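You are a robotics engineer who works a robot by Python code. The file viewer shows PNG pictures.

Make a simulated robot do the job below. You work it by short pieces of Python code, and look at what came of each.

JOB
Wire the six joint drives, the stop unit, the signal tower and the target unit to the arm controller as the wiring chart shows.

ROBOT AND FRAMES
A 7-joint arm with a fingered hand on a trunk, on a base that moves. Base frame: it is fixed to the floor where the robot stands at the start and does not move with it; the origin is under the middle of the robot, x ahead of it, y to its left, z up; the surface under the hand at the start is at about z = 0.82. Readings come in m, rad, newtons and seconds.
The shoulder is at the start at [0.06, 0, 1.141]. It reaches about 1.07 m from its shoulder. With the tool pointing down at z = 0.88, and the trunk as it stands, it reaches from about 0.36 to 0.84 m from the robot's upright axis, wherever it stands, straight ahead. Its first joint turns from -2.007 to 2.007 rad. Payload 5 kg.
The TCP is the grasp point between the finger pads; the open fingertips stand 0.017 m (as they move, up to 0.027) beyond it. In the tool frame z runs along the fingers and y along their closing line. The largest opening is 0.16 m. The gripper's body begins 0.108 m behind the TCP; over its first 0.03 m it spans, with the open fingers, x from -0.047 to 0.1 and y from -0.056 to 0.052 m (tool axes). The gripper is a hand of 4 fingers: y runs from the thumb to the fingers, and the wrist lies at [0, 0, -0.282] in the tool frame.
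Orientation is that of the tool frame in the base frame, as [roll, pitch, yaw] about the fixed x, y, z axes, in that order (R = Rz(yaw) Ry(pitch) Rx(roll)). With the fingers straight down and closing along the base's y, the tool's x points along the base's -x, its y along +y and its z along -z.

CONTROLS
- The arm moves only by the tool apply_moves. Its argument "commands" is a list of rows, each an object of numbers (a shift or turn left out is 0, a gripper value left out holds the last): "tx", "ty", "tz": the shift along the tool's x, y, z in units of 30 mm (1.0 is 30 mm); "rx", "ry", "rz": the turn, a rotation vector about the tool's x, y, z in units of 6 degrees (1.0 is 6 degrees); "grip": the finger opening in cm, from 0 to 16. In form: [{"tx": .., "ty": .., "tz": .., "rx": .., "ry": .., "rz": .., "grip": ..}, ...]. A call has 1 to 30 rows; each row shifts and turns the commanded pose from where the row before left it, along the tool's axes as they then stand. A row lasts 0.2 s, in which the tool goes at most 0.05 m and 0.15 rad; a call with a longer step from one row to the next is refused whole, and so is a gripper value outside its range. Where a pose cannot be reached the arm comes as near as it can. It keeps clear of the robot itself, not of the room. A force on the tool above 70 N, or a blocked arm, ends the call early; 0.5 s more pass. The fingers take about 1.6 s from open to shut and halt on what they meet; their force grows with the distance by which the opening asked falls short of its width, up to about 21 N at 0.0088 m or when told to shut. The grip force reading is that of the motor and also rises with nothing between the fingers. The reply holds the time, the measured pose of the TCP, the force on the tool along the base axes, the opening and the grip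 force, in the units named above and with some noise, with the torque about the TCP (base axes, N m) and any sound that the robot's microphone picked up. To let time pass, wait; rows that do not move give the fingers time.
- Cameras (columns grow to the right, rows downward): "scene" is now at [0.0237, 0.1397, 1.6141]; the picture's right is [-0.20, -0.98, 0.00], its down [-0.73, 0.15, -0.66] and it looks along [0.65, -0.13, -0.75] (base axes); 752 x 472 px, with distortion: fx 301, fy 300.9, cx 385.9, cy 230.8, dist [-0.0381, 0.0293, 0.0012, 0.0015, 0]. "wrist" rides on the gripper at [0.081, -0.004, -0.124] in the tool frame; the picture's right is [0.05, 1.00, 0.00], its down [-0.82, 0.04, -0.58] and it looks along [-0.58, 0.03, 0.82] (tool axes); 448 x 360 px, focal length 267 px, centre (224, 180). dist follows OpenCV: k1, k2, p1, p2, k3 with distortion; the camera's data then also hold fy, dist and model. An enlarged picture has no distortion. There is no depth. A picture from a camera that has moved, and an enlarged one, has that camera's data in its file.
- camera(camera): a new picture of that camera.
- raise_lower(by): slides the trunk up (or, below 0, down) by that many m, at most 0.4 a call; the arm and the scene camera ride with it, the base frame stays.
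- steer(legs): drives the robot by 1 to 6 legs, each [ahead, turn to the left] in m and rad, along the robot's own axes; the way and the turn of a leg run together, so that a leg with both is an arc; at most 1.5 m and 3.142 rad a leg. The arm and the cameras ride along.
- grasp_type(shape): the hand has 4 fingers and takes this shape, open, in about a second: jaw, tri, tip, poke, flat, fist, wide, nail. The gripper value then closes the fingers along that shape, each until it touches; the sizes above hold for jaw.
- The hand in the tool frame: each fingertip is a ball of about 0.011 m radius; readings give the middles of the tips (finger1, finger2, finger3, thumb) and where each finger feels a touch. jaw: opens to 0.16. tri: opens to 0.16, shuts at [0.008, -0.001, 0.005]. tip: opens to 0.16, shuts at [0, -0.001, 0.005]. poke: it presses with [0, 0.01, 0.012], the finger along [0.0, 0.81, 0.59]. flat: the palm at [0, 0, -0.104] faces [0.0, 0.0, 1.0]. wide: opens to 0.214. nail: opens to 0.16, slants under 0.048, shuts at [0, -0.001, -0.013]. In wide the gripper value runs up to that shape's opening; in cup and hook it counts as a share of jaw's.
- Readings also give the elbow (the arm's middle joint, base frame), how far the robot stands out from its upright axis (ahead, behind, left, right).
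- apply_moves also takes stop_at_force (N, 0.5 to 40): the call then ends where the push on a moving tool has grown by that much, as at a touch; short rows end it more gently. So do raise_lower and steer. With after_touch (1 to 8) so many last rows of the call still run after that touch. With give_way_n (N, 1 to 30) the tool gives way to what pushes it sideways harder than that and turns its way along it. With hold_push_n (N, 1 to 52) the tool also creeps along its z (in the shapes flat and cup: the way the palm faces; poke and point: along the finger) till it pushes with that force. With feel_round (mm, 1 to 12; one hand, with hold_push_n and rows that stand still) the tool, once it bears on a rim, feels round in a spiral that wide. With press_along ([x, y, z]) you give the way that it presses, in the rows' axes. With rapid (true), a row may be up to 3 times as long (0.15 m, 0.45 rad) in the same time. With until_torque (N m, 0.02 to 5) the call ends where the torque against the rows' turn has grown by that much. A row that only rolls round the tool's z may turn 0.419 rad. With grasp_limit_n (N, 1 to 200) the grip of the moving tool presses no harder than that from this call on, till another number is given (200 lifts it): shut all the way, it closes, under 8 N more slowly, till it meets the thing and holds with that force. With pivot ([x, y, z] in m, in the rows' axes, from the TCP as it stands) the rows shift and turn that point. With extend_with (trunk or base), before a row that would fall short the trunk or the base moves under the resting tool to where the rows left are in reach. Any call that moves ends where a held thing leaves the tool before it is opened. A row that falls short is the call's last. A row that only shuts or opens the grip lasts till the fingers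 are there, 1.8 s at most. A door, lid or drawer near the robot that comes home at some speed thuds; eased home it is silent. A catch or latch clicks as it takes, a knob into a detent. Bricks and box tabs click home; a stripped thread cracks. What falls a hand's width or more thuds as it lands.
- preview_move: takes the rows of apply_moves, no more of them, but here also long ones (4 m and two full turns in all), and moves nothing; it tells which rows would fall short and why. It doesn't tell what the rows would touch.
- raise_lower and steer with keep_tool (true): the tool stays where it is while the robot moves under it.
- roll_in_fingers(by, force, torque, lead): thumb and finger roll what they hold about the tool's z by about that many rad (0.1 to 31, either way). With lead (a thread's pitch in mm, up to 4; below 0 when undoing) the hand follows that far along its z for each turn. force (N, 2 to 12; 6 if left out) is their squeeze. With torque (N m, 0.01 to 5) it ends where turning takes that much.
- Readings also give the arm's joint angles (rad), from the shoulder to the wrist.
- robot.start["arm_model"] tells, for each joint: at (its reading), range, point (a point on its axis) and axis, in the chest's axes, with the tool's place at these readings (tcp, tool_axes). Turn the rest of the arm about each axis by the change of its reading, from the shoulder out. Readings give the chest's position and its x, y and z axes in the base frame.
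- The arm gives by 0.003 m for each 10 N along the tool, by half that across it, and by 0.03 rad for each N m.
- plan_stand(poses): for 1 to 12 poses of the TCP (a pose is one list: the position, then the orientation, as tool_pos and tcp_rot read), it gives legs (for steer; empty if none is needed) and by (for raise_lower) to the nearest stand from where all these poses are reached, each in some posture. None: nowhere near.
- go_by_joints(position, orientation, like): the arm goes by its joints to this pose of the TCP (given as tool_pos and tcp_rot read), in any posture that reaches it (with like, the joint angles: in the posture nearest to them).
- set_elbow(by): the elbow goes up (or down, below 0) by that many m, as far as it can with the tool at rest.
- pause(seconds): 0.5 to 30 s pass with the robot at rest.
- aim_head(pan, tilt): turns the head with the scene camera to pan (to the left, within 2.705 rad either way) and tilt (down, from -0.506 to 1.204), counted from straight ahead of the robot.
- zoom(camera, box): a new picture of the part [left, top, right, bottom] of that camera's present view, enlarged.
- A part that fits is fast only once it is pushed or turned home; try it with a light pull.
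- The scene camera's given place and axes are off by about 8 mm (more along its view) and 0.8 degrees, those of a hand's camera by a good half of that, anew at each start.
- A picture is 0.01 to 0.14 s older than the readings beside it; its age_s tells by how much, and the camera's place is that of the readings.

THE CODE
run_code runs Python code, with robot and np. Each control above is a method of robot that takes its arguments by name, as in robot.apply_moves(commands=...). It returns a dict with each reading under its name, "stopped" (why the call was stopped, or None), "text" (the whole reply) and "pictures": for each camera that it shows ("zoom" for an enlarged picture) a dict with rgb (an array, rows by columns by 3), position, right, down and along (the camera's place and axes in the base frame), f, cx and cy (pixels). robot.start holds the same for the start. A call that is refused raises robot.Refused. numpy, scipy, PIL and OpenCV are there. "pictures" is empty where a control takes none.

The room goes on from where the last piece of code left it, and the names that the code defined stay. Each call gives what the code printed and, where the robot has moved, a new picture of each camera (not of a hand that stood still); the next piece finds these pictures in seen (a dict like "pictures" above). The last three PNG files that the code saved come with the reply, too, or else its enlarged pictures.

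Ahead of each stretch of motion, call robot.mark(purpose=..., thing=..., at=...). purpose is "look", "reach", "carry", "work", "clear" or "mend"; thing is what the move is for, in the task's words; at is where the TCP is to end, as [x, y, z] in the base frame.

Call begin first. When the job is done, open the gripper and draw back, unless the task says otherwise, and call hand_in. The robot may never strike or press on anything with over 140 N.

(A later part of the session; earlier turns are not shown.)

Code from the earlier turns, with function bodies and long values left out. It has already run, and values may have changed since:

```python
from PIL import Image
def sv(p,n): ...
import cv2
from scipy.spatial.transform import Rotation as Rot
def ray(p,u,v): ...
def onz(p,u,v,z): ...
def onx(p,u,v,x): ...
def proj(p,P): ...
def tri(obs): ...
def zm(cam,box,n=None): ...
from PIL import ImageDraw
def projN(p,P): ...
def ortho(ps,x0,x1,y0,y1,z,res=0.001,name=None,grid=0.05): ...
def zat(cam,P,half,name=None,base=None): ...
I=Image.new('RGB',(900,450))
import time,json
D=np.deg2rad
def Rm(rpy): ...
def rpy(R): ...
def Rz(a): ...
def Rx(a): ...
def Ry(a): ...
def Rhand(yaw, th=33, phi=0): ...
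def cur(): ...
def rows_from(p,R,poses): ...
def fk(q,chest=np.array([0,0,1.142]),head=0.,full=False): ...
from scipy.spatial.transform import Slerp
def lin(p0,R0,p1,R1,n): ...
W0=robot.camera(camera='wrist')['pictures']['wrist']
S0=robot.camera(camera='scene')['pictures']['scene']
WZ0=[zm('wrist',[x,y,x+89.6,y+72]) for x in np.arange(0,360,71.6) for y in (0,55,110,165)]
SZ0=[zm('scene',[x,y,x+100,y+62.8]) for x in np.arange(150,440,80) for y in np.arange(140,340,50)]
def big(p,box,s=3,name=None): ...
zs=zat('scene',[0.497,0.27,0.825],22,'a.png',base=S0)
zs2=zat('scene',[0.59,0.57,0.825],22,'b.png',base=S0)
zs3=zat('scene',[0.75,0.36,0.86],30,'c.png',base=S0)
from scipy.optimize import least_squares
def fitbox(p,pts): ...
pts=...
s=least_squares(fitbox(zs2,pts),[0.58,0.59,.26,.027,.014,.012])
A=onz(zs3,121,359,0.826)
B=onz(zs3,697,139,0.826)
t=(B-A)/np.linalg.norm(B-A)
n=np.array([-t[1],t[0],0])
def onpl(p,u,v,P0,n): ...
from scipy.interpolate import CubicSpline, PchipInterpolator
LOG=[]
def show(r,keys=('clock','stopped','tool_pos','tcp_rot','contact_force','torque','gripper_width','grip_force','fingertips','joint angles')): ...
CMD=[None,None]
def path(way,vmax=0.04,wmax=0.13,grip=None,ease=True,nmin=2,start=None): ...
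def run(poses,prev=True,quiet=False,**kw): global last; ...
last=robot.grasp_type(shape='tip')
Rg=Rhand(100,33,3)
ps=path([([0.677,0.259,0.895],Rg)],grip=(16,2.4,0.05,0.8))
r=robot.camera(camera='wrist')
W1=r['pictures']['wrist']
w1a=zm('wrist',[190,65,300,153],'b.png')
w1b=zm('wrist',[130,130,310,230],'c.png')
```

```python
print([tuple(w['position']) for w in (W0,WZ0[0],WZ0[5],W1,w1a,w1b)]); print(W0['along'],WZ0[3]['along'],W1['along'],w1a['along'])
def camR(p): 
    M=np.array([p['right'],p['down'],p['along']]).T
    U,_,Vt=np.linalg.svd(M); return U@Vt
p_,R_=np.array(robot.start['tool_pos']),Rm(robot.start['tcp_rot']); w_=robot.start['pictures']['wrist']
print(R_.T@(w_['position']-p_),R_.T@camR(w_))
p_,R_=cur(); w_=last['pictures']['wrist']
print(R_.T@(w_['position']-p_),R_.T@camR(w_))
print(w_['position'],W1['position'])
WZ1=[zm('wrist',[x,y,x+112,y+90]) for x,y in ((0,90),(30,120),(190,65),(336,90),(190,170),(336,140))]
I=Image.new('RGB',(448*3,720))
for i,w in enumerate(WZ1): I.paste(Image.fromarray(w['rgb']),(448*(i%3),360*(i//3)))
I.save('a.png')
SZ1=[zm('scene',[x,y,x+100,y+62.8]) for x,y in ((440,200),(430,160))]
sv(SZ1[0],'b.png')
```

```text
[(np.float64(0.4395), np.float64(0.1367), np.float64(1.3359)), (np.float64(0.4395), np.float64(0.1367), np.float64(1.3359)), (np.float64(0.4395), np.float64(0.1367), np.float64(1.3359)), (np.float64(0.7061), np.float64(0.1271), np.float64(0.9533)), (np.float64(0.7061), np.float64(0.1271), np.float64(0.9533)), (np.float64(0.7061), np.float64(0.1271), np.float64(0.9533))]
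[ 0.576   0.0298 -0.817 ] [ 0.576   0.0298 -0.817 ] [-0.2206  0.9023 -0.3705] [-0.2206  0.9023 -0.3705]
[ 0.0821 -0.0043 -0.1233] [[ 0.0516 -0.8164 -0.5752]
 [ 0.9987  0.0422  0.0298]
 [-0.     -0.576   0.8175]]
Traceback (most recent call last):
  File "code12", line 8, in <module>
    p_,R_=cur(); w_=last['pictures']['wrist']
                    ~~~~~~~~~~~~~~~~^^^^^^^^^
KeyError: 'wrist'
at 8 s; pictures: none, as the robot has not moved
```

```python
MT=np.array([0.0821,-0.0043,-0.1233]); MR=Rm(robot.start['tcp_rot']).T@camR(robot.start['pictures']['wrist'])
def toolfromcam(p):
    R=camR(p)@MR.T; return p['position']-R@MT,R
p_,R_=toolfromcam(W1); print(p_,rpy(R_),cur()[0],last['tcp_rot'])
WZ1=[zm('wrist',[x,y,x+112,y+90]) for x,y in ((0,90),(30,120),(190,65),(336,90),(190,170),(336,140))]
I=Image.new('RGB',(448*3,720))
for i,w in enumerate(WZ1): I.paste(Image.fromarray(w['rgb']),(448*(i%3),360*(i//3)))
I.save('a.png')
SZ1=[zm('scene',[x,y,x+100,y+62.8]) for x,y in ((440,200),(430,160))]
sv(SZ1[0],'b.png')
```

```text
[0.6736 0.2594 0.8949] [3.085010798824341, 0.5752481169323631, -1.4128642694623053] [0.6752 0.2581 0.8916] [3.083, 0.572, -1.415]
at 8 s; pictures: a.png, b.png
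```

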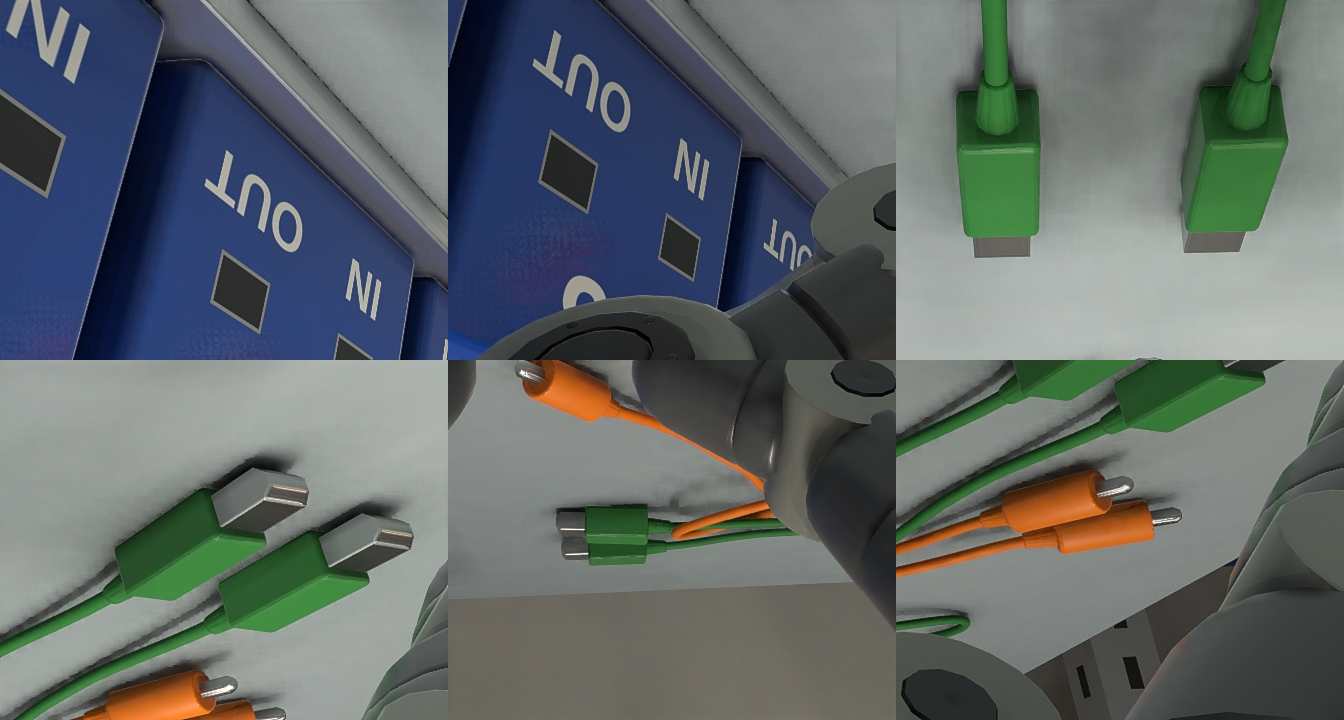

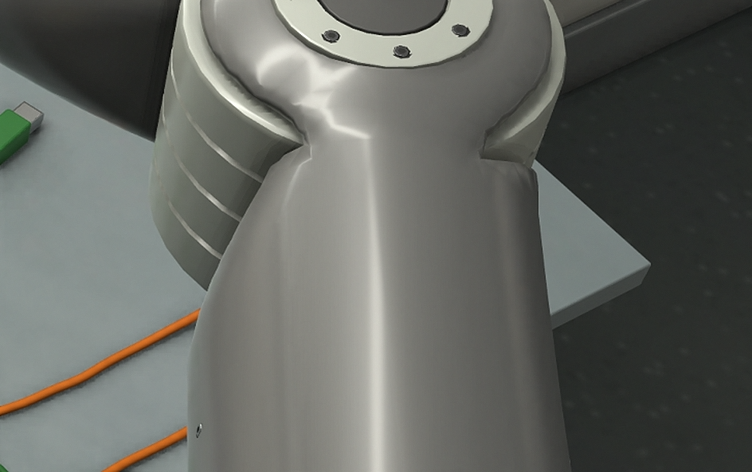

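```python
CAL={'wrist':np.zeros(6),'scene':np.zeros(6)}
def kind(p): return 'wrist' if p['rgb'].shape[1]==448 else 'scene'
def cal(p,d=None,dv=None):
    d=CAL[kind(p)] if d is None else d
    if dv is not None: d=d+dv
    R=camR(p); q=dict(p); q['position']=np.array(p['position'])+R@d[:3]; R2=R@Rot.from_rotvec(d[3:]).as_matrix()
    q['right'],q['down'],q['along']=R2.T; return q
def PJ(p,P): return np.stack(projN(p,np.asarray(P,float)),-1)
def colmask(rgb,col):
    f=cv2.GaussianBlur(rgb.astype('f4'),(0,0),0.7); r,g,b=f[...,0],f[...,1],f[...,2]
    if col=='g': return (g-np.maximum(r,b))/(g+12)-0.17
    return np.minimum((r-b)/(r+12)-0.40,(r-g)/(r+12)-0.15)
def contour(p,col):
    m=colmask(p['rgb'],col); m2=cv2.resize(m,None,fx=3,fy=3,interpolation=cv2.INTER_LINEAR)
    cs,_=cv2.findContours((m2>0).astype('uint8'),cv2.RETR_LIST,cv2.CHAIN_APPROX_NONE)
    if not cs: return np.zeros((0,2))
    c=np.vstack([x[:,0] for x in cs if len(x)>30] or [np.zeros((0,2))]).astype(float); c=(c+0.5)/3-0.5
    h,w=m.shape; c=c[(c[:,0]>2)&(c[:,0]<w-3)&(c[:,1]>2)&(c[:,1]<h-3)]
    return c[::4]+0.5
ANG=np.linspace(0,2*np.pi,720,endpoint=False); NK=np.stack([np.cos(ANG),np.sin(ANG)],1)
GD=np.array([0.0277,0.0144,0.013]); OD=np.array([0.0275,0.015]); RR=0.001
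SG=np.array([[a,b,c] for a in(-1,1) for b in(-1,1) for c in(-1,1)],float)
_sp=np.array([[a,b,c] for a in(-1,0,1) for b in(-1,0,1) for c in(-1,0,1) if (a,b,c)!=(0,0,0)],float); _sp/=np.linalg.norm(_sp,axis=1)[:,None]
def bodypts(col,dims=None):
    if col=='g':
        d=GD if dims is None else dims
        return np.vstack([s*(d/2-RR)+RR*_sp[(_sp*s>=0).all(1)] for s in SG])
    L,Dm=OD if dims is None else dims; a=np.linspace(0,2*np.pi,32,endpoint=False)
    return np.vstack([np.c_[np.full(32,sx*(L/2-e)),(Dm/2-f)*np.cos(a),(Dm/2-f)*np.sin(a)] for sx in(-1,1) for e,f in((0,0.0008),(0.0008,0))])
def ring(x,r): a=np.linspace(0,2*np.pi,12,endpoint=False); return np.c_[np.full(12,x),r*np.cos(a),r*np.sin(a)]
def nosepts(col):
    if col=='g': return np.vstack([SG*[0.0055,0.006,0.004]+[GD[0]/2+0.0055,0,0],SG[4:]*[0,0.0048,0.0028]+[GD[0]/2+0.0138,0,0]])
    return np.vstack([ring(OD[0]/2,0.0028),ring(OD[0]/2+0.009,0.0028)])
def tailpts(col): return np.vstack([ring(-0.0138,0.0036),ring(-0.024,0.0028),ring(-0.04,0.004)])
def sdist(uv,c):
    hull=cv2.convexHull(uv.astype('f4'),returnPoints=False)[:,0]; H=uv[hull]
    e=np.roll(H,-1,0)-H; L=np.linalg.norm(e,axis=1); k=L>1e-6; n=np.c_[e[k,1],-e[k,0]]/L[k,None]; H=H[k]
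    if ((H-H.mean(0))*n).sum()<0: n=-n
    return (c@n.T-(H*n).sum(1)).max(1)
def pick(pc,c,pos,R,col,gate,extra=None):
    mm=pc['f']/((pos-pc['position'])@pc['along'])/1000
    if len(c)==0: return c,mm
    d=sdist(PJ(pc,bodypts(col)@R.T+pos),c); k=np.abs(d)<gate*mm
    k&=sdist(PJ(pc,tailpts(col)@R.T+pos),c)>0.8*mm
    if (pc['position']-pos)@R[:,0]>0.012: k&=sdist(PJ(pc,nosepts(col)@R.T+pos),c)>0.5*mm
    if extra is not None: k&=extra(c,mm)
    return c[k],mm
ZT=0.82
def flatpose(v,col,zt=None,dims=None):
    zt=ZT if zt is None else zt
    h=((GD if dims is None else dims)[2] if col=='g' else (OD if dims is None else dims)[1])/2
    return np.array([v[0],v[1],zt+h]),Rz(v[2])
def fitflat(p,v,col,gates=(8,5,3,1.5,0.8),c=None,pc=None):
    pc=pc or cal(p); c=contour(p,col) if c is None else c; v=np.array(v,float); B=bodypts(col)
    for g in gates:
        cc,mm=pick(pc,c,*flatpose(v,col),col,g)
        if len(cc)<15: return v,cc,9
        def f(v):
            pos,R=flatpose(v,col); return sdist(PJ(pc,B@R.T+pos),cc)/mm
        s=least_squares(f,v,loss='cauchy',f_scale=g/3,x_scale=[.001,.001,.05],diff_step=None); v=s.x
    return v,cc,float(np.sqrt(np.mean(s.fun**2)))
def overlay(p,items,pc=None,pts=None):
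    pc=pc or cal(p); im=np.ascontiguousarray(p['rgb']).copy()
    for pos,R,col in items:
        for B,cl in((bodypts(col),(255,0,255)),(nosepts(col),(0,255,255))):
            H=cv2.convexHull(((PJ(pc,B@R.T+pos)-0.5)*16).astype('i4')); cv2.polylines(im,[H],True,cl,1,cv2.LINE_AA,4)
    if pts is not None:
        for u,v in pts: cv2.circle(im,(int(u),int(v)),1,(255,255,0),-1)
    return im
def best(ps,P):
    o=[]
    for p in ps:
        u,v=proj(cal(p),P); h,w=p['rgb'].shape[:2]; o.append(min(u,w-u,v,h-v))
    i=int(np.argmax(o)); return ps[i],o[i]
def mosaic(ims,name,cols=3):
    h=max(i.shape[0] for i in ims); w=max(i.shape[1] for i in ims); I=Image.new('RGB',(w*min(cols,len(ims)),h*((len(ims)+cols-1)//cols)))
    for k,i in enumerate(ims): I.paste(Image.fromarray(i),(w*(k%cols),h*(k//cols)))
    I.save(name)
def crop(im,uv,s=70):
    u,v=int(uv[0]),int(uv[1]); return np.asarray(Image.fromarray(im).crop((u-s,v-s,u+s,v+s)).resize((220,220),Image.BICUBIC))
G0={'G3a':(0.674,0.269,100),'G3b':(0.632,0.259,100),'G2up':(0.512,0.283,-92),'G2lo':(0.472,0.293,-92),'G4a':(0.534,0.073,-63),'G4b':(0.494,0.053,-63),'G5a':(0.627,0.055,65),'G5b':(0.599,0.08,62)}
OBS=[];ims=[]
for nm,(x,y,a) in G0.items():
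    for vi,ps,off in ((0,WZ0,(0,0)),(1,SZ0,(0.002,-0.008)),(2,WZ1,(0,0))):
        v=[x+off[0],y+off[1],D(a)]
        p,m=best(ps,flatpose(v,'g')[0])
        if m<35 or (vi==2 and nm[:2]!='G3'): continue
        v,cc,rms=fitflat(p,v,'g'); print(nm,vi,v[:2],round(np.degrees(v[2]),1),len(cc),round(rms,2))
        ims.append(crop(overlay(p,[flatpose(v,'g')+('g',)],pts=cc),proj(cal(p),flatpose(v,'g')[0]),120 if vi==2 else 80)); OBS.append(dict(nm=nm,view=vi,p=p,c=cc,v=v,rms=rms))
mosaic(ims,'a.png',6)
```

```text
G3a 0 [0.6738 0.2704] 103.7 142 0.17
G3a 1 [0.6814 0.2613] 104.1 108 0.27
G3a 2 [0.671  0.2915] 103.1 286 0.27
G3b 0 [0.6316 0.2604] 103.6 149 0.18
G3b 1 [0.6382 0.2512] 104.4 111 0.29
G3b 2 [0.6283 0.281 ] 102.9 284 0.24
G2up 0 [0.5126 0.2829] -91.7 136 0.1
G2up 1 [0.5169 0.2746] -91.8 122 0.35
G2lo 0 [0.4723 0.2928] -92.1 144 0.13
G2lo 1 [0.476 0.285] -92.0 128 0.37
G4a 0 [0.5341 0.0747] -62.8 147 0.25
G4a 1 [0.5393 0.0634] -64.1 124 0.38
G4b 0 [0.4953 0.0549] -63.6 159 0.36
G4b 1 [0.4998 0.0437] -64.4 127 0.38
G5a 0 [0.6279 0.0576] 67.6 143 0.17
G5a 1 [0.6351 0.0462] 68.0 134 0.31
G5b 0 [0.5992 0.0798] 58.8 137 0.15
G5b 1 [0.6057 0.0689] 59.2 132 0.27
at 8 s; pictures: a.png
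```

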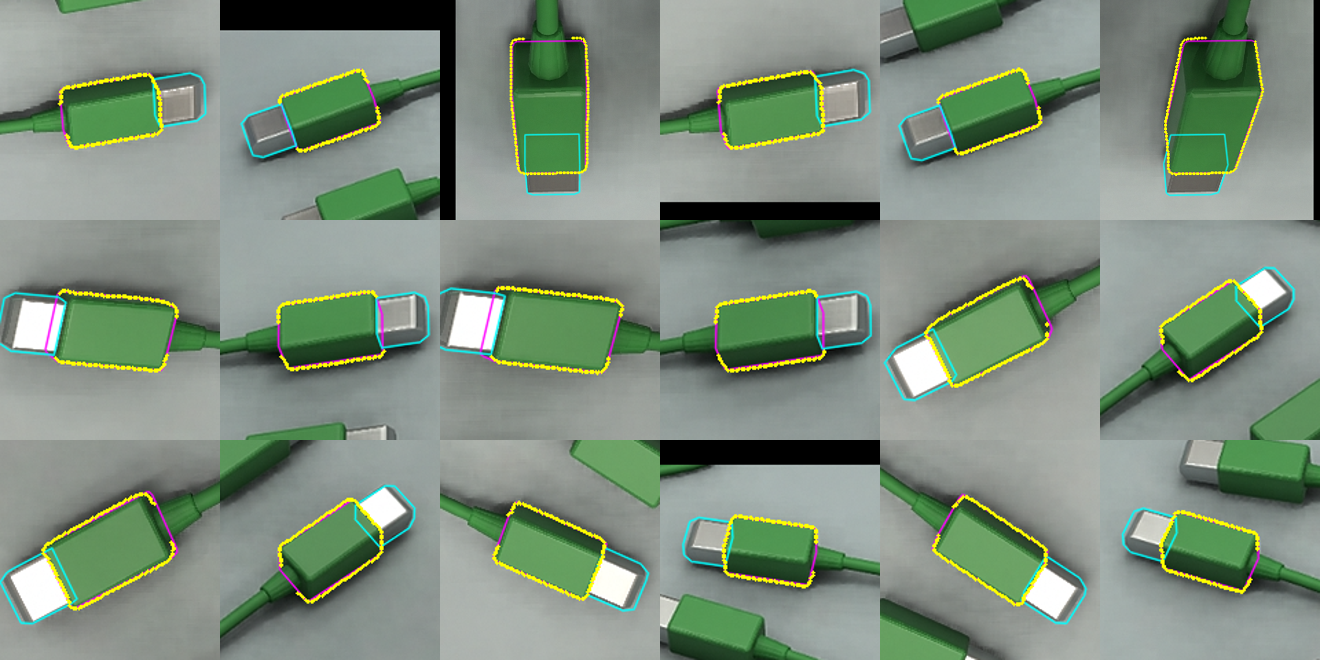

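```python
RAIL=dict(o=np.array([0.7561,0.42,0.861]),a=D(17.5))
def railax(a=None):
    a=RAIL['a'] if a is None else a
    return np.array([np.cos(a),np.sin(a),0]),np.array([np.sin(a),-np.cos(a),0])
def face(p,C,w,h,res,pc=None,a=None):
    pc=pc or cal(p); n,t=railax(a); ss=np.arange(-w/2,w/2+res/2,res); zz=np.arange(h/2,-h/2-res/2,-res)
    P=C+ss[None,:,None]*t+zz[:,None,None]*np.array([0,0,1.]); u,v=projN(pc,P)
    return cv2.remap(np.ascontiguousarray(p['rgb']),(u-0.5).astype('f4'),(v-0.5).astype('f4'),cv2.INTER_CUBIC),(u>1)&(v>1)&(u<p['rgb'].shape[1]-1)&(v<p['rgb'].shape[0]-1)
def facemos(ps,s0,s1,res=0.0004,h=0.12):
    n,t=railax(); out=None
    for p in ps:
        im,m=face(p,RAIL['o']+t*(s0+s1)/2,s1-s0,h,res)
        if out is None: out=np.zeros_like(im)
        out[m]=im[m]
    I=Image.fromarray(out); d=ImageDraw.Draw(I)
    for s in np.arange(np.ceil(s0/.05)*.05,s1,.05): c=(s-s0)/res; d.line([c,0,c,10],fill=(255,255,0)); d.text((c+2,0),'%.2f'%s,fill=(255,255,0))
    return np.asarray(I)
mosaic([facemos(SZ0,-0.32,0.24),facemos(SZ0,0.2,0.76),facemos(WZ0,-0.32,0.24),facemos(WZ0,0.2,0.76)],'a.png',1)
```

```text
at 8 s; pictures: a.png
```

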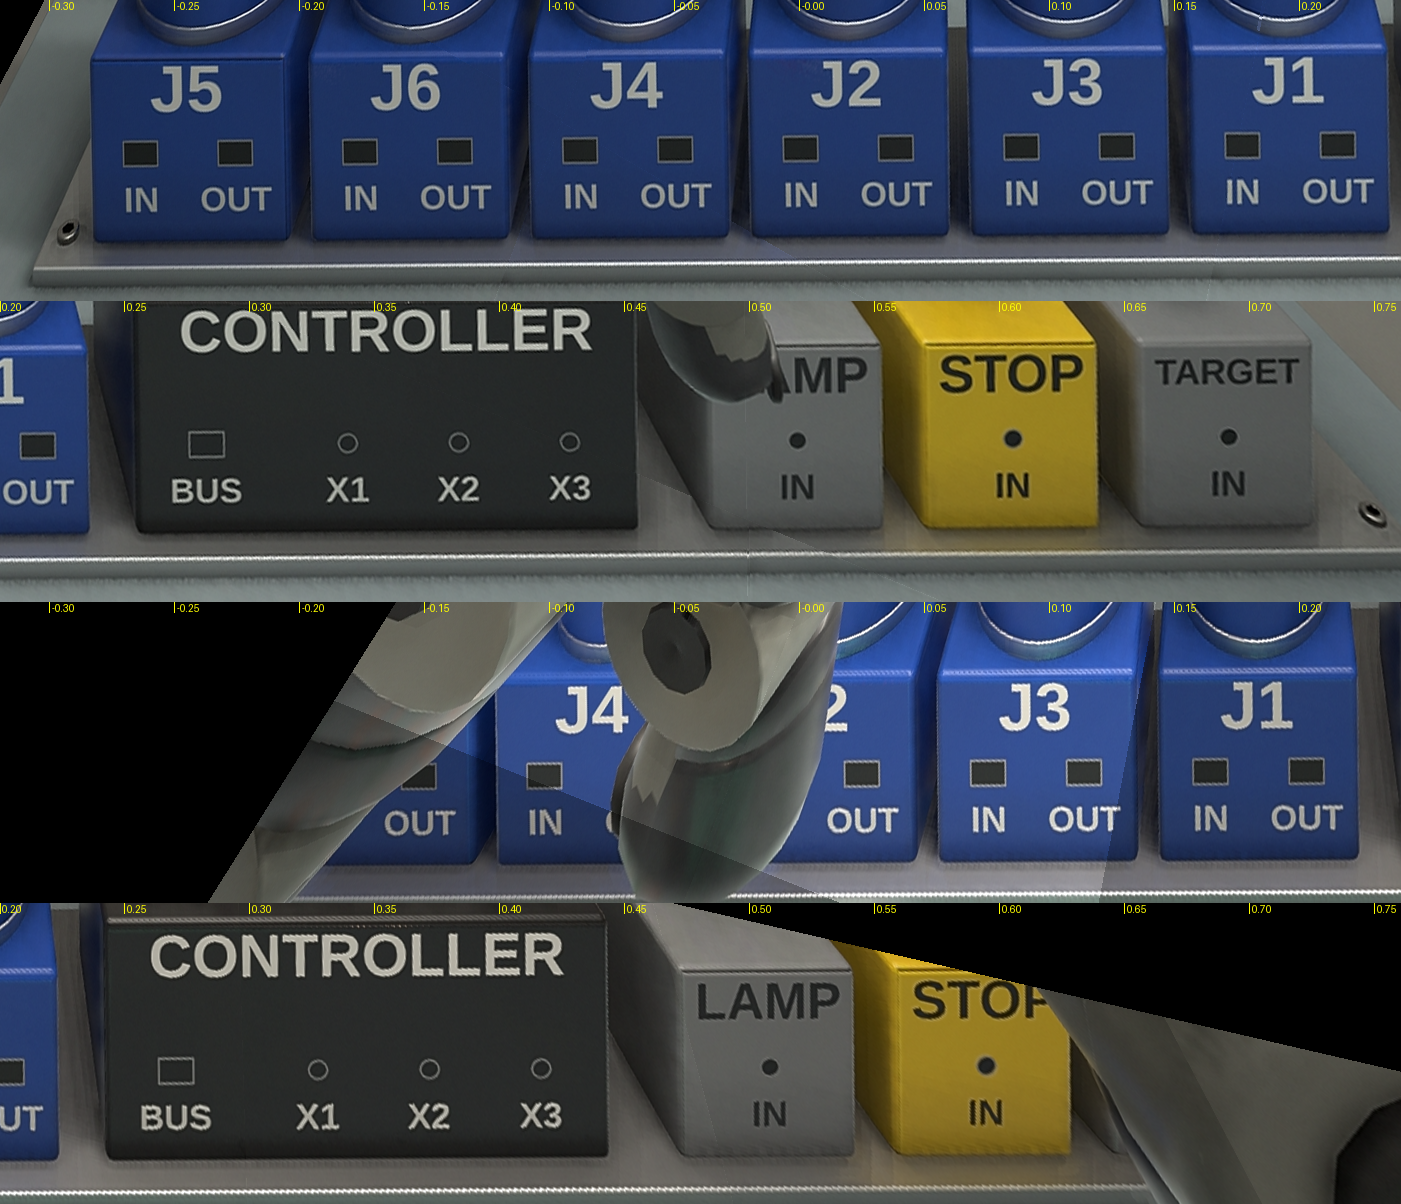

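```python
SS=dict(J5IN=-0.2638,J5OUT=-0.226,J6IN=-0.176,J6OUT=-0.138,J4IN=-0.088,J4OUT=-0.050,J2IN=0.,J2OUT=0.038,J3IN=0.0885,J3OUT=0.1267,J1IN=0.177,J1OUT=0.215,BUS=0.2826,X1=0.339,X2=0.3835,X3=0.428,LAMP=0.519,STOP=0.605,TARGET=0.6915)
def sock(nm): return RAIL['o']+railax()[1]*SS[nm]
def isround(nm): return nm[0] in 'XLST'
def findsock(p,nm,off=(0,0),rng=0.004,pc=None,scales=(1.,)):
    pc=pc or cal(p); n,t=railax(); res=0.0001; C=sock(nm)+t*off[0]+np.array([0,0,off[1]])
    im,m=face(p,C,0.02+2*rng,0.016+2*rng,res,pc); g=im.astype('f4'); g=g[...,:2].mean(-1) if nm[0] in 'JB' else g.mean(-1)
    bestv=None
    for sc in scales:
        xx,yy=np.meshgrid(np.arange(-90,91)*res/sc,np.arange(-70,71)*res/sc)
        dd=np.hypot(xx,yy)-0.0038 if isround(nm) else np.maximum(abs(xx)-0.0069,abs(yy)-0.00485)
        T=np.exp(-(dd/0.0004)**2)
        if nm[0] in 'LST': T=(dd>-0.0003)*1.0
        elif nm[0]=='J': T=T+0.25*(dd>0)
        cc=cv2.matchTemplate(g,T.astype('f4'),cv2.TM_CCOEFF_NORMED); _,mx,_,(j,i)=cv2.minMaxLoc(cc)
        if bestv is None or mx>bestv[0]: bestv=(mx,j,i,sc)
    mx,j,i,sc=bestv
    P=C+t*((j+90)-(g.shape[1]-1)/2)*res+np.array([0,0,-((i+70)-(g.shape[0]-1)/2)*res])
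    im=im.copy(); cv2.drawMarker(im,(j+90,i+70),(255,0,255),cv2.MARKER_CROSS,30,1)
    return proj(pc,P),P,mx,im
SOBS=[];ims=[]
for vi,ps,off,names in ((1,SZ0,(0,0),list(SS)),(0,WZ0,(-0.0128,-0.0085),['J4IN','J2OUT','J3IN','J3OUT','J1IN','J1OUT','BUS','X1','X2','X3','LAMP','STOP'])):
    for nm in names:
        p,m=best(ps,sock(nm)+railax()[1]*off[0]+[0,0,off[1]])
        uv,P,mx,im=findsock(p,nm,off,0.005,scales=(.97,1,1.03)); ims.append(cv2.resize(im,None,fx=.5,fy=.5))
        SOBS.append(dict(nm=nm,view=vi,p=p,uv=uv,q=mx))
print([(o['nm'],round(o['q'],2)) for o in SOBS])
# near view, by the corners' diagonals
def diag(c):
    a,b,c_,d=[np.r_[x,1.] for x in c]; X=np.cross(np.cross(a,c_),np.cross(b,d)); return X[:2]/X[2]
SOBS.append(dict(nm='J3OUT',view=2,p=WZ1[1],uv=diag([(104,129),(150,165),(141,213),(91,178)]),q=1))
SOBS.append(dict(nm='J3IN',view=2,p=WZ1[1],uv=diag([(219,214),(253,240),(247,282),(210,257)]),q=1))
mosaic(ims,'a.png',8)
def BA(verbose=True,sig_pose=(0.0002,0.0005)):
    global ZT,GD
    names=sorted({o['nm'] for o in OBS}); sn=[k for k in SS if k!='J2IN']
    views=sorted({o['view'] for o in OBS+SOBS})
    x0=np.r_[CAL['wrist'],CAL['scene'],ZT,GD,RAIL['o'],RAIL['a'],[SS[k] for k in sn],np.concatenate([PL.get(n,[o for o in OBS if o['nm']==n][0]['v']) for n in names]),np.zeros(6*len(views))]
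    i_s=20; i_p=i_s+len(sn); i_v=i_p+3*len(names)
    def un(x): return {'wrist':x[:6],'scene':x[6:12]},x[12],x[13:16],x[16:19],x[19],dict(zip(sn,x[i_s:i_p]),J2IN=0.),dict(zip(names,x[i_p:i_v].reshape(-1,3))),dict(zip(views,x[i_v:].reshape(-1,6)))
    def f(x,det=False):
        c,zt,gd,ro,ra,ss,pl,dv=un(x); r=[]; B=bodypts('g',gd); t=railax(ra)[1]; inf=[]
        for o in OBS:
            pc=cal(o['p'],c[kind(o['p'])],dv[o['view']]); pos,R=flatpose(pl[o['nm']],'g',zt,gd); cc=o['c'][::3]
            mm=pc['f']/((pos-pc['position'])@pc['along'])/1000
            e=sdist(PJ(pc,B@R.T+pos),cc)/mm; r.append(e/(0.2 if kind(o['p'])=='wrist' else 0.4)*np.sqrt(6/len(cc))); inf.append((o['nm'],o['view'],round(float(np.sqrt(np.mean(e**2))),2)))
        for o in SOBS:
            pc=cal(o['p'],c[kind(o['p'])],dv[o['view']]); P=ro+t*ss[o['nm']]; mm=pc['f']/((P-pc['position'])@pc['along'])/1000
            e=(proj(pc,P)-o['uv'])/mm; r.append(e/(0.15 if kind(o['p'])=='wrist' else 0.2)); inf.append((o['nm'],o['view'],e.round(2).tolist()))
        r+=[c['wrist']/np.r_[[.004]*3,[.007]*3],c['scene']/np.r_[[.008]*3,[.012]*3],[(zt-ZPRI[0])/ZPRI[1]]]
        for v in dv.values(): r.append(v/np.r_[[sig_pose[0]]*3,[sig_pose[1]]*3])
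        return inf if det else np.concatenate(r)
    s=least_squares(f,x0,loss='soft_l1',f_scale=2,x_scale=0.001,max_nfev=30)
    c,ZT,GD,ro,ra,ss,pl,dv=un(s.x); CAL.update(c); RAIL.update(o=ro,a=ra); SS.update(ss); PL.update(pl)
    sd=np.sqrt(np.diag(np.linalg.inv(s.jac.T@s.jac)))
    print('cost',s.cost,'wrist',c['wrist']*1000,'\n scene',c['scene']*1000,'\n ZT',ZT,'GD',GD,'rail',ro,np.degrees(ra),'\n sd',(sd[:20]*1000).round(2))
    if verbose: print(f(s.x,True)); print({k:round(float(v),4) for k,v in SS.items()}); print({k:(v*1000).round(2).tolist() for k,v in dv.items()})
PL={}; ZPRI=(0.82,0.015)
t0=time.time(); BA(); print(time.time()-t0); print(PL)
```

```text
[('J5IN', 0.92), ('J5OUT', 0.93), ('J6IN', 0.93), ('J6OUT', 0.93), ('J4IN', 0.94), ('J4OUT', 0.94), ('J2IN', 0.94), ('J2OUT', 0.94), ('J3IN', 0.94), ('J3OUT', 0.94), ('J1IN', 0.94), ('J1OUT', 0.94), ('BUS', 0.93), ('X1', 0.92), ('X2', 0.92), ('X3', 0.92), ('LAMP', 0.95), ('STOP', 0.96), ('TARGET', 0.95), ('J4IN', 0.94), ('J2OUT', 0.94), ('J3IN', 0.94), ('J3OUT', 0.93), ('J1IN', 0.93), ('J1OUT', 0.93), ('BUS', 0.91), ('X1', 0.95), ('X2', 0.95), ('X3', 0.94), ('LAMP', 0.94), ('STOP', 0.96)]
cost 22.995711382283748 wrist [ 4.0779 -2.7242 -5.867   3.9767 10.7752  3.4592] 
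 scene [ -6.0539   0.0573  -1.5809 -14.1296 -12.3024   0.7036] 
 ZT 0.8199422596715424 GD [0.0273 0.0146 0.0135] rail [0.7375 0.4379 0.8655] 17.46792760044358 
 sd [1.3  3.13 2.59 2.04 3.34 3.74 2.8  3.59 3.2  1.64 3.82 3.36 3.76 0.13 0.08 0.21 1.67 1.31 3.77 4.71]
[('G3a', 0, 0.09), ('G3a', 1, 0.14), ('G3a', 2, 0.06), ('G3b', 0, 0.1), ('G3b', 1, 0.13), ('G3b', 2, 0.09), ('G2up', 0, 0.12), ('G2up', 1, 0.15), ('G2lo', 0, 0.1), ('G2lo', 1, 0.13), ('G4a', 0, 0.16), ('G4a', 1, 0.17), ('G4b', 0, 0.21), ('G4b', 1, 0.15), ('G5a', 0, 0.12), ('G5a', 1, 0.18), ('G5b', 0, 0.1), ('G5b', 1, 0.15), ('J5IN', 1, [-0.02, -0.05]), ('J5OUT', 1, [0.01, 0.03]), ('J6IN', 1, [0.02, 0.05]), ('J6OUT', 1, [0.02, 0.07]), ('J4IN', 1, [-0.05, -0.34]), ('J4OUT', 1, [0.04, 0.1]), ('J2IN', 1, [0.02, 0.05]), ('J2OUT', 1, [0.02, -0.01]), ('J3IN', 1, [-0.04, 0.03]), ('J3OUT', 1, [-0.02, 0.04]), ('J1IN', 1, [-0.02, 0.06]), ('J1OUT', 1, [0.01, -0.01]), ('BUS', 1, [0.04, 0.05]), ('X1', 1, [0.04, 0.12]), ('X2', 1, [0.02, -0.2]), ('X3', 1, [0.06, -0.16]), ('LAMP', 1, [-0.06, -0.02]), ('STOP', 1, [-0.09, 0.04]), ('TARGET', 1, [0.02, 0.05]), ('J4IN', 0, [0.02, -0.02]), ('J2OUT', 0, [0.01, -0.01]), ('J3IN', 0, [0.0, 0.01]), ('J3OUT', 0, [-0.02, 0.05]), ('J1IN', 0, [-0.02, 0.01]), ('J1OUT', 0, [0.02, 0.03]), ('BUS', 0, [0.01, -0.01]), ('X1', 0, [-0.0, -0.02]), ('X2', 0, [0.04, -0.04]), ('X3', 0, [0.05, -0.05]), ('LAMP', 0, [-0.02, 0.03]), ('STOP', 0, [-0.05, 0.01]), ('J3OUT', 2, [-0.05, 0.11]), ('J3IN', 2, [0.02, -0.11])]
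{'J5IN': -0.2621, 'J5OUT': -0.2244, 'J6IN': -0.1748, 'J6OUT': -0.1371, 'J4IN': -0.0873, 'J4OUT': -0.0496, 'J2IN': 0.0, 'J2OUT': 0.0378, 'J3IN': 0.0874, 'J3OUT': 0.1252, 'J1IN': 0.1748, 'J1OUT': 0.2124, 'BUS': 0.279, 'X1': 0.3344, 'X2': 0.3781, 'X3': 0.4217, 'LAMP': 0.5109, 'STOP': 0.5952, 'TARGET': 0.6797}
{0: [0.01, -0.01, 0.01, -0.03, 0.06, -0.02], 1: [-0.0, 0.0, -0.0, -0.02, -0.02, 0.0], 2: [-0.0, 0.0, -0.02, 0.04, -0.02, 0.03]}
33.60122895240784
{'G2lo': array([ 0.464 ,  0.3038, -1.6067]), 'G2up': array([ 0.5045,  0.2938, -1.598 ]), 'G3a': array([0.6668, 0.2814, 1.807 ]), 'G3b': array([0.6243, 0.2712, 1.8119]), 'G4a': array([ 0.5266,  0.0838, -1.0948]), 'G4b': array([ 0.4877,  0.0637, -1.0986]), 'G5a': array([0.6205, 0.0673, 1.1814]), 'G5b': array([0.5919, 0.0895, 1.0288])}
at 8 s; pictures: a.png
```

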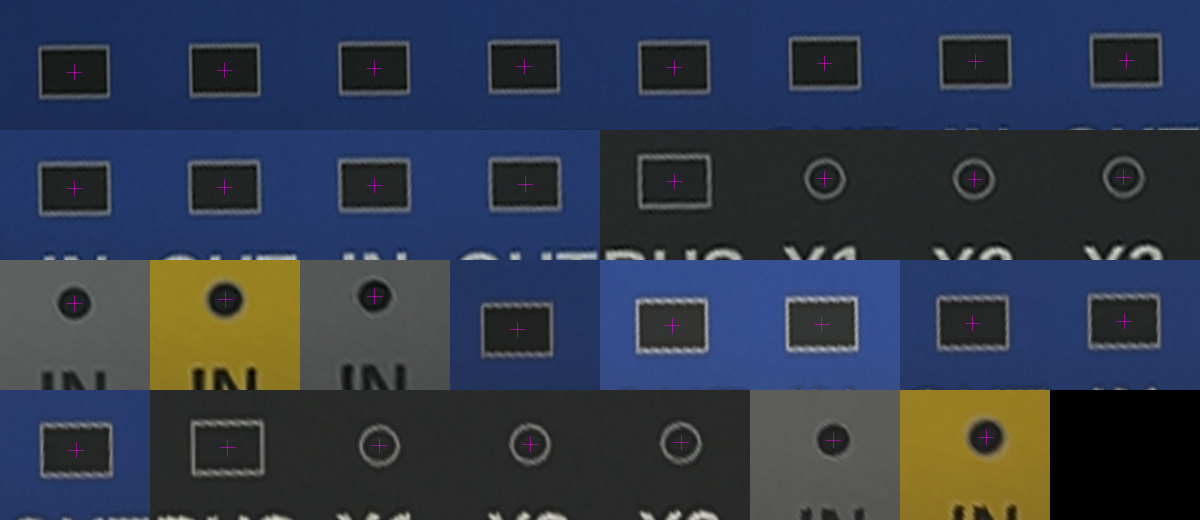

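```python
TP=np.array([0.5219,0.1405,1.2131])
def toolnow():
    return toolfromcam(robot.camera(camera='wrist')['pictures']['wrist'])
print(toolfromcam(W0)[0],toolnow()[0])
pT,RT=toolfromcam(W1)
tips=np.array([[0.0001,0.0218,0.0057],[0.0001,-0.0242,0.0038]])
_u=np.random.RandomState(0).randn(1500,3); _u/=np.linalg.norm(_u,axis=1)[:,None]
def balls(p,tips,pc=None,im=None):
    pc=pc or cal(p); pT,RT=toolfromcam(p); im=np.ascontiguousarray(p['rgb']).copy() if im is None else im
    for t in tips:
        H=cv2.convexHull(((PJ(pc,pT+RT@t+0.011*_u)-0.5)*16).astype('i4')); cv2.polylines(im,[H],True,(255,255,0),1,cv2.LINE_AA,4)
    return im
ta=zm('wrist',[135,130,210,190]);tb=zm('wrist',[225,135,300,195])
mosaic([cv2.resize(balls(ta,tips),None,fx=1.5,fy=1.5),cv2.resize(balls(tb,tips),None,fx=1.5,fy=1.5)],'a.png',2)
zat('scene',pT,25,'b.png',base=S0);
```

```text
[0.5217 0.141  1.2127] [0.6736 0.2594 0.8949]
at 8 s; pictures: a.png, b.png
```

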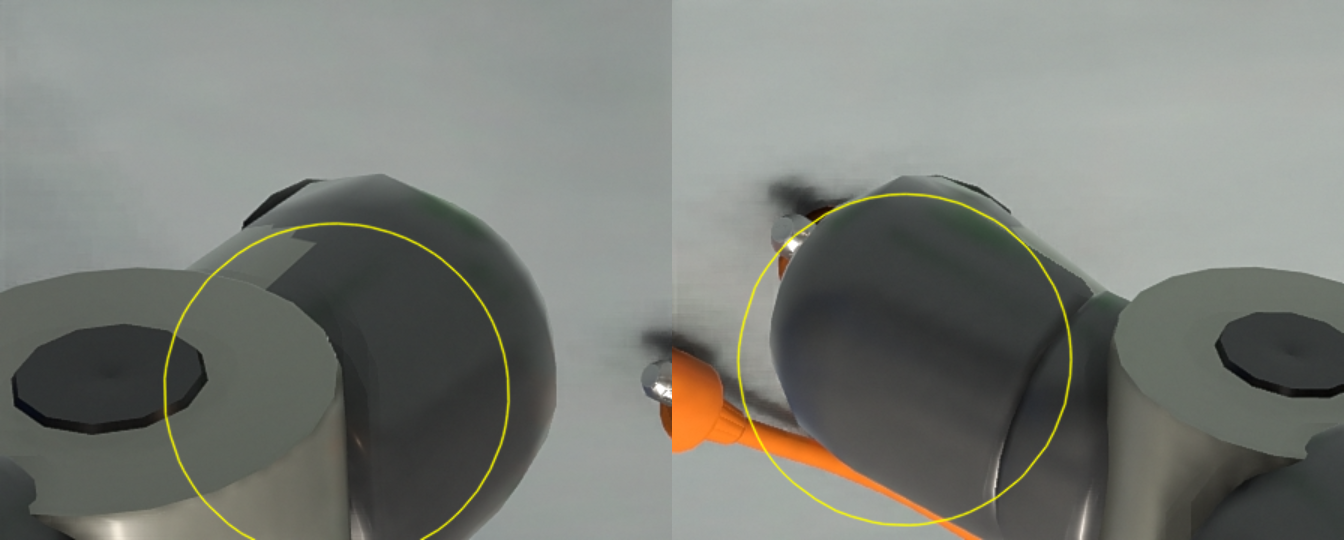

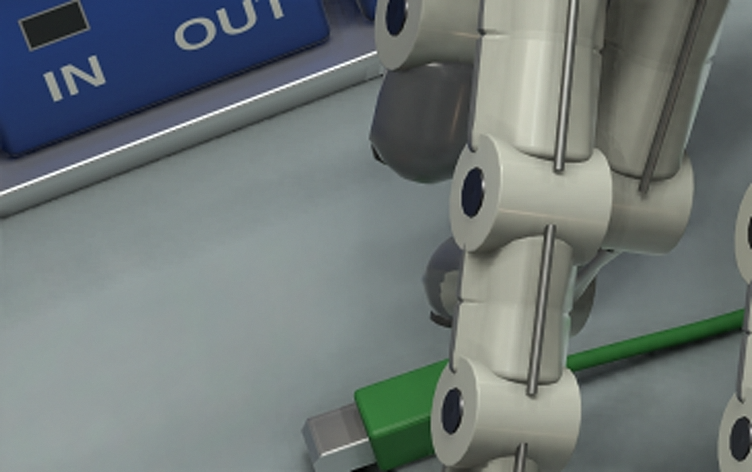

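```python
FOBS=[(ta,np.array([247,243.]),np.array([0.0001,-0.0242,0.0038])),(tb,np.array([165,220.]),np.array([0.0001,0.0218,0.0057]))]
def BA(verbose=True,sig_pose=(0.0002,0.0005)):
    global ZT,GD
    names=sorted({o['nm'] for o in OBS}); sn=[k for k in SS if k!='J2IN']
    views=sorted({o['view'] for o in OBS+SOBS})
    x0=np.r_[CAL['wrist'],CAL['scene'],ZT,GD,RAIL['o'],RAIL['a'],[SS[k] for k in sn],np.concatenate([PL[n] if n in PL else [o for o in OBS if o['nm']==n][0]['v'] for n in names]),np.zeros(6*len(views))]
    i_s=20; i_p=i_s+len(sn); i_v=i_p+3*len(names)
    def un(x): return {'wrist':x[:6],'scene':x[6:12]},x[12],x[13:16],x[16:19],x[19],dict(zip(sn,x[i_s:i_p]),J2IN=0.),dict(zip(names,x[i_p:i_v].reshape(-1,3))),dict(zip(views,x[i_v:].reshape(-1,6)))
    memo={}
    def mc(key,fn):
        if key not in memo: memo[key]=fn()
        return memo[key]
    def f(x,det=False):
        c,zt,gd,ro,ra,ss,pl,dv=un(x); r=[]; t=railax(ra)[1]; inf=[]
        for i,o in enumerate(OBS):
            k=kind(o['p'])
            def one():
                pc=cal(o['p'],c[k],dv[o['view']]); pos,R=flatpose(pl[o['nm']],'g',zt,gd); cc=o['c'][::3]
                mm=pc['f']/((pos-pc['position'])@pc['along'])/1000
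                return sdist(PJ(pc,bodypts('g',gd)@R.T+pos),cc)/mm
            e=mc(('p',i,c[k].tobytes(),dv[o['view']].tobytes(),pl[o['nm']].tobytes(),zt,gd.tobytes()),one)
            r.append(e/(0.2 if k=='wrist' else 0.4)*np.sqrt(6/len(e))); 
            if det: inf.append((o['nm'],o['view'],round(float(np.sqrt(np.mean(e**2))),2)))
        for i,o in enumerate(SOBS):
            k=kind(o['p'])
            def one():
                pc=cal(o['p'],c[k],dv[o['view']]); P=ro+t*ss[o['nm']]; mm=pc['f']/((P-pc['position'])@pc['along'])/1000
                return (proj(pc,P)-o['uv'])/mm
            e=mc(('s',i,c[k].tobytes(),dv[o['view']].tobytes(),ro.tobytes(),ra,ss[o['nm']]),one)
            r.append(e/(0.15 if k=='wrist' else 0.2))
            if det and (o['view']>1): inf.append((o['nm'],o['view'],e.round(2).tolist()))
        for p,uv,tp in FOBS:
            pc=cal(p,c['wrist']); pT,RT=toolfromcam(p); P=pT+RT@tp; mm=pc['f']/((P-pc['position'])@pc['along'])/1000
            e=(proj(pc,P)-uv)/mm; r.append(e/np.array([0.6,1.0])); inf.append(('tip',e.round(2).tolist()))
        r+=[c['wrist']/np.r_[[.004]*3,[.007]*3],c['scene']/np.r_[[.008]*3,[.012]*3],[(zt-ZPRI[0])/ZPRI[1]]]
        for v in dv.values(): r.append(v/np.r_[[sig_pose[0]]*3,[sig_pose[1]]*3])
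        return inf if det else np.concatenate(r)
    s=least_squares(f,x0,loss='soft_l1',f_scale=2,x_scale=0.001,max_nfev=20)
    c,ZT,GD,ro,ra,ss,pl,dv=un(s.x); CAL.update(c); RAIL.update(o=ro,a=ra); SS.update(ss); PL.update(pl)
    sd=np.sqrt(np.diag(np.linalg.inv(s.jac.T@s.jac)))
    print('cost',s.cost,'wrist',c['wrist']*1000,'\n scene',c['scene']*1000,'\n ZT',ZT,'GD',GD,'rail',ro,np.degrees(ra),'\n sd',(sd[:20]*1000).round(2))
    if verbose: print(f(s.x,True)); print({k:(v*1000).round(2).tolist() for k,v in dv.items()})
t0=time.time(); BA(); print(time.time()-t0); print(PL['G3a'],np.degrees(PL['G3a'][2]))
TH,PHI=35,3
TIPM=np.array([0,0,0.0047])
def grasp_pose(v,back=0.0080,h=0.013,th=None,phi=None):
    R=Rhand(np.degrees(v[2]),TH if th is None else th,PHI if phi is None else phi); d=np.array([np.cos(v[2]),np.sin(v[2]),0])
    return np.array([v[0],v[1],ZT+h])-back*d-R@TIPM,R
CMD[0],CMD[1]=toolnow()
pg,Rg=grasp_pose(PL['G3a']); print(pg)
print(robot.preview_move(commands=rows_from(*CMD,path([(pg,Rg)],vmax=0.015)))['text'])
```

```text
cost 23.922974550624573 wrist [ 2.7296 -0.8426 -8.386   2.5348 11.1102  4.0961] 
 scene [ -5.0904  -2.5535  -4.6771 -13.8463 -12.256    1.226 ] 
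 ZT 0.8224413926897367 GD [0.0274 0.0147 0.0136] rail [0.7393 0.4376 0.8681] 17.435589755592368 
 sd [0.67 0.77 1.23 1.6  3.14 3.54 2.51 1.49 2.35 1.62 3.61 3.19 0.95 0.12 0.08 0.2  1.08 1.01 0.92 4.48]
[('G3a', 0, 0.09), ('G3a', 1, 0.14), ('G3a', 2, 0.07), ('G3b', 0, 0.1), ('G3b', 1, 0.13), ('G3b', 2, 0.08), ('G2up', 0, 0.12), ('G2up', 1, 0.15), ('G2lo', 0, 0.1), ('G2lo', 1, 0.13), ('G4a', 0, 0.16), ('G4a', 1, 0.17), ('G4b', 0, 0.21), ('G4b', 1, 0.14), ('G5a', 0, 0.12), ('G5a', 1, 0.18), ('G5b', 0, 0.11), ('G5b', 1, 0.15), ('J3OUT', 2, [-0.04, 0.15]), ('J3IN', 2, [0.02, -0.12]), ('tip', [-0.36, -0.13]), ('tip', [-0.07, -0.04])]
{0: [0.03, 0.02, 0.01, -0.07, 0.06, 0.01], 1: [-0.0, -0.0, -0.0, -0.02, -0.02, 0.0], 2: [0.03, -0.02, -0.02, 0.08, 0.03, 0.01]}
3.784494161605835
[0.6682 0.2807 1.8072] 103.54311585980439
[0.671  0.2703 0.8393]
would fall short: row 1, 2, 3, 4, 5 (row 1: joint 7 at its end (1 is at the shoulder); short by 0.004 m and 0.017 rad; another posture of the arm reaches the last pose; with extend_with the robot looks for a place from which the rows are in reach)
fingertips at the last pose, as now bent (base frame): [[0.563, 0.203, 0.839], [0.652, 0.267, 0.835], [0.551, 0.251, 0.873], [0.697, 0.279, 0.834]]
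at 8 s; pictures: scene, wrist
```

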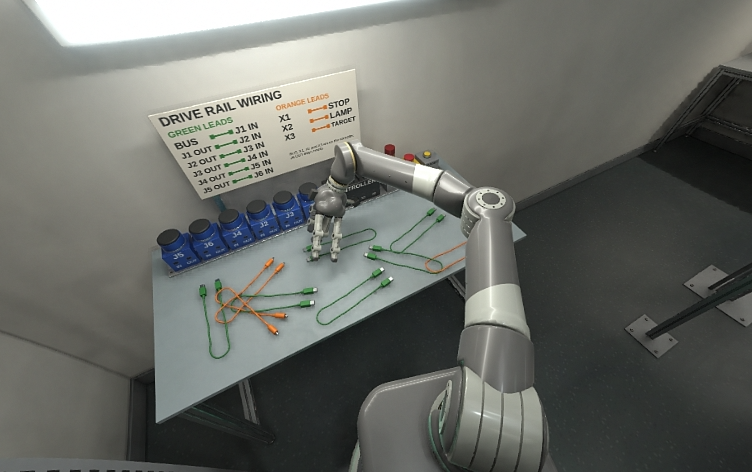

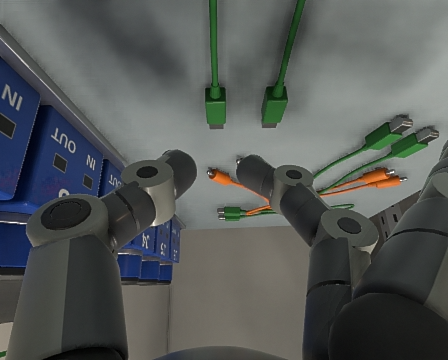

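```python
def ik(p,R,q,fix=None,chest=np.array([0,0,1.142]),head=0.):
    q=np.array(q,float)
    for it in range(60):
        if fix is not None: q[fix[0]]=fix[1]
        pp,RR_,pts,axs=fk(q,chest,head,True); e=np.r_[p-pp,Rot.from_matrix(R@RR_.T).as_rotvec()*0.3]
        if np.linalg.norm(e)<1e-5: return q,pts
        J=np.r_[np.cross(axs,pp-pts).T,axs.T*0.3]
        if fix is not None: J[:,fix[0]]=0
        dq=J.T@np.linalg.solve(J@J.T+1e-4*np.eye(6),e); q+=dq*min(1,0.3/np.abs(dq).max())
    return None,None
qn=np.array(last['joint angles']); print(fk(qn)[0])
for ch in ([0,0,1.142],[0,0,1.05],[0,0,1.25],[0,-0.1,1.142],[0.08,0,1.142]):
    print(ch); q=qn.copy()
    for q3 in (0.9,1.2,1.52,1.8,2.1,2.4):
        s,pts=ik(pg,Rg,qn,(2,q3),np.array(ch))
        if s is not None: print('  ',s.round(2),pts[3].round(2))
```

```text
[0.6742 0.2592 0.8942]
[0, 0, 1.142]
   [ 0.31  1.26  0.9   1.26 -0.61  1.13 -3.39] [ 0.43 -0.09  1.24]
   [ 0.41  1.44  1.2   1.26 -1.03  1.25 -3.22] [ 0.43 -0.12  1.18]
   [ 0.46  1.67  1.52  1.26 -1.5   1.47 -3.14] [ 0.42 -0.14  1.1 ]
   [ 0.44  1.87  1.8   1.26 -1.89  1.71 -3.17] [ 0.41 -0.13  1.04]
   [ 0.37  2.05  2.1   1.26 -2.3   1.98 -3.29] [ 0.4  -0.09  0.98]
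   [ 0.24  2.18  2.4   1.26 -2.68  2.24 -3.47] [ 0.39 -0.05  0.94]
[0, 0, 1.05]
   [ 0.31  1.1   0.9   1.28 -0.53  1.25 -3.41] [ 0.41 -0.08  1.2 ]
   [ 0.42  1.27  1.2   1.28 -0.92  1.33 -3.24] [ 0.42 -0.12  1.15]
   [ 0.47  1.5   1.52  1.28 -1.37  1.52 -3.13] [ 0.42 -0.14  1.08]
   [ 0.45  1.7   1.8   1.28 -1.77  1.76 -3.13] [ 0.42 -0.13  1.01]
   [ 0.37  1.9   2.1   1.28 -2.19  2.05 -3.23] [ 0.42 -0.1   0.94]
   [ 0.24  2.04  2.4   1.28 -2.63  2.34 -3.42] [ 0.41 -0.06  0.9 ]
[0, 0, 1.25]
   [ 0.29  1.47  0.9   1.15 -0.7   1.06 -3.4 ] [ 0.44 -0.08  1.26]
   [ 0.38  1.64  1.2   1.15 -1.16  1.2  -3.26] [ 0.43 -0.11  1.21]
   [ 0.43  1.85  1.52  1.15 -1.62  1.42 -3.21] [ 0.41 -0.12  1.14]
   [ 0.41  2.03  1.8   1.15 -1.99  1.64 -3.26] [ 0.4  -0.11  1.09]
   [ 0.34  2.19  2.1   1.15 -2.36  1.87 -3.37] [ 0.38 -0.08  1.04]
   [ 0.22  2.3   2.4   1.15 -2.69  2.07 -3.52] [ 0.37 -0.04  1.01]
[0, -0.1, 1.142]
   [ 0.12  1.31  0.9   1.13 -0.61  1.12 -3.28] [ 0.44 -0.12  1.22]
   [ 0.21  1.46  1.2   1.13 -1.03  1.22 -3.13] [ 0.45 -0.15  1.17]
   [ 0.26  1.66  1.52  1.13 -1.48  1.41 -3.05] [ 0.44 -0.16  1.11]
   [ 0.24  1.84  1.8   1.13 -1.86  1.62 -3.07] [ 0.43 -0.15  1.05]
   [ 0.17  2.    2.1   1.13 -2.24  1.85 -3.16] [ 0.42 -0.13  1.  ]
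   [ 0.06  2.12  2.4   1.13 -2.6   2.07 -3.31] [ 0.41 -0.09  0.96]
[0.08, 0, 1.142]
   [ 0.41  1.14  0.9   1.6  -0.51  0.9  -3.28] [ 0.48 -0.12  1.28]
   [ 0.55  1.37  1.2   1.6  -1.03  1.05 -3.02] [ 0.49 -0.17  1.2 ]
   [ 0.62  1.69  1.52  1.6  -1.57  1.38 -2.91] [ 0.48 -0.19  1.09]
   [ 0.59  1.98  1.8   1.6  -2.01  1.73 -2.98] [ 0.46 -0.17  1.  ]
   [ 0.48  2.21  2.1   1.6  -2.43  2.09 -3.17] [ 0.44 -0.12  0.93]
   [ 0.32  2.37  2.4   1.6  -2.84  2.4  -3.42] [ 0.42 -0.07  0.89]
at 8 s; pictures: none, as the robot has not moved
```

```python
Sn=robot.camera(camera='scene')['pictures']['scene']; Sc=cal(Sn)
print('left foot',onz(Sc,268,441,0),'right foot',onz(Sc,470,306,0))
for z in (0.3,0.45,0.6): print(z,onz(Sc,362,400,z),onz(Sc,380,384,z),onz(Sc,455,368,z))
print('edge',onz(Sc,156,422,ZT),onz(Sc,526,236,ZT))
p=zm('scene',[170,250,530,472]); Image.fromarray(np.clip((p['rgb']/255.)**0.55*255,0,255).astype('uint8')).save('a.png')
print(robot.plan_stand(poses=[list(map(float,pg))+rpy(Rg)])['text'])
```

```text
left foot [0.28   0.6512 0.    ] right foot [ 0.7259 -0.4761  0.    ]
0.3 [0.2992 0.2006 0.3   ] [0.3426 0.1207 0.3   ] [ 0.3423 -0.1967  0.3   ]
0.45 [0.2679 0.1943 0.45  ] [0.3064 0.1235 0.45  ] [ 0.3061 -0.1579  0.45  ]
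0.6 [0.2366 0.1879 0.6   ] [0.2702 0.1262 0.6   ] [ 0.2699 -0.119   0.6   ]
edge [0.2375 0.6486 0.8224] [ 0.5781 -0.4461  0.8224]
legs: [[0.075, 0.0]]
by: 0.0
at 8 s; pictures: scene, wrist, a.png
```

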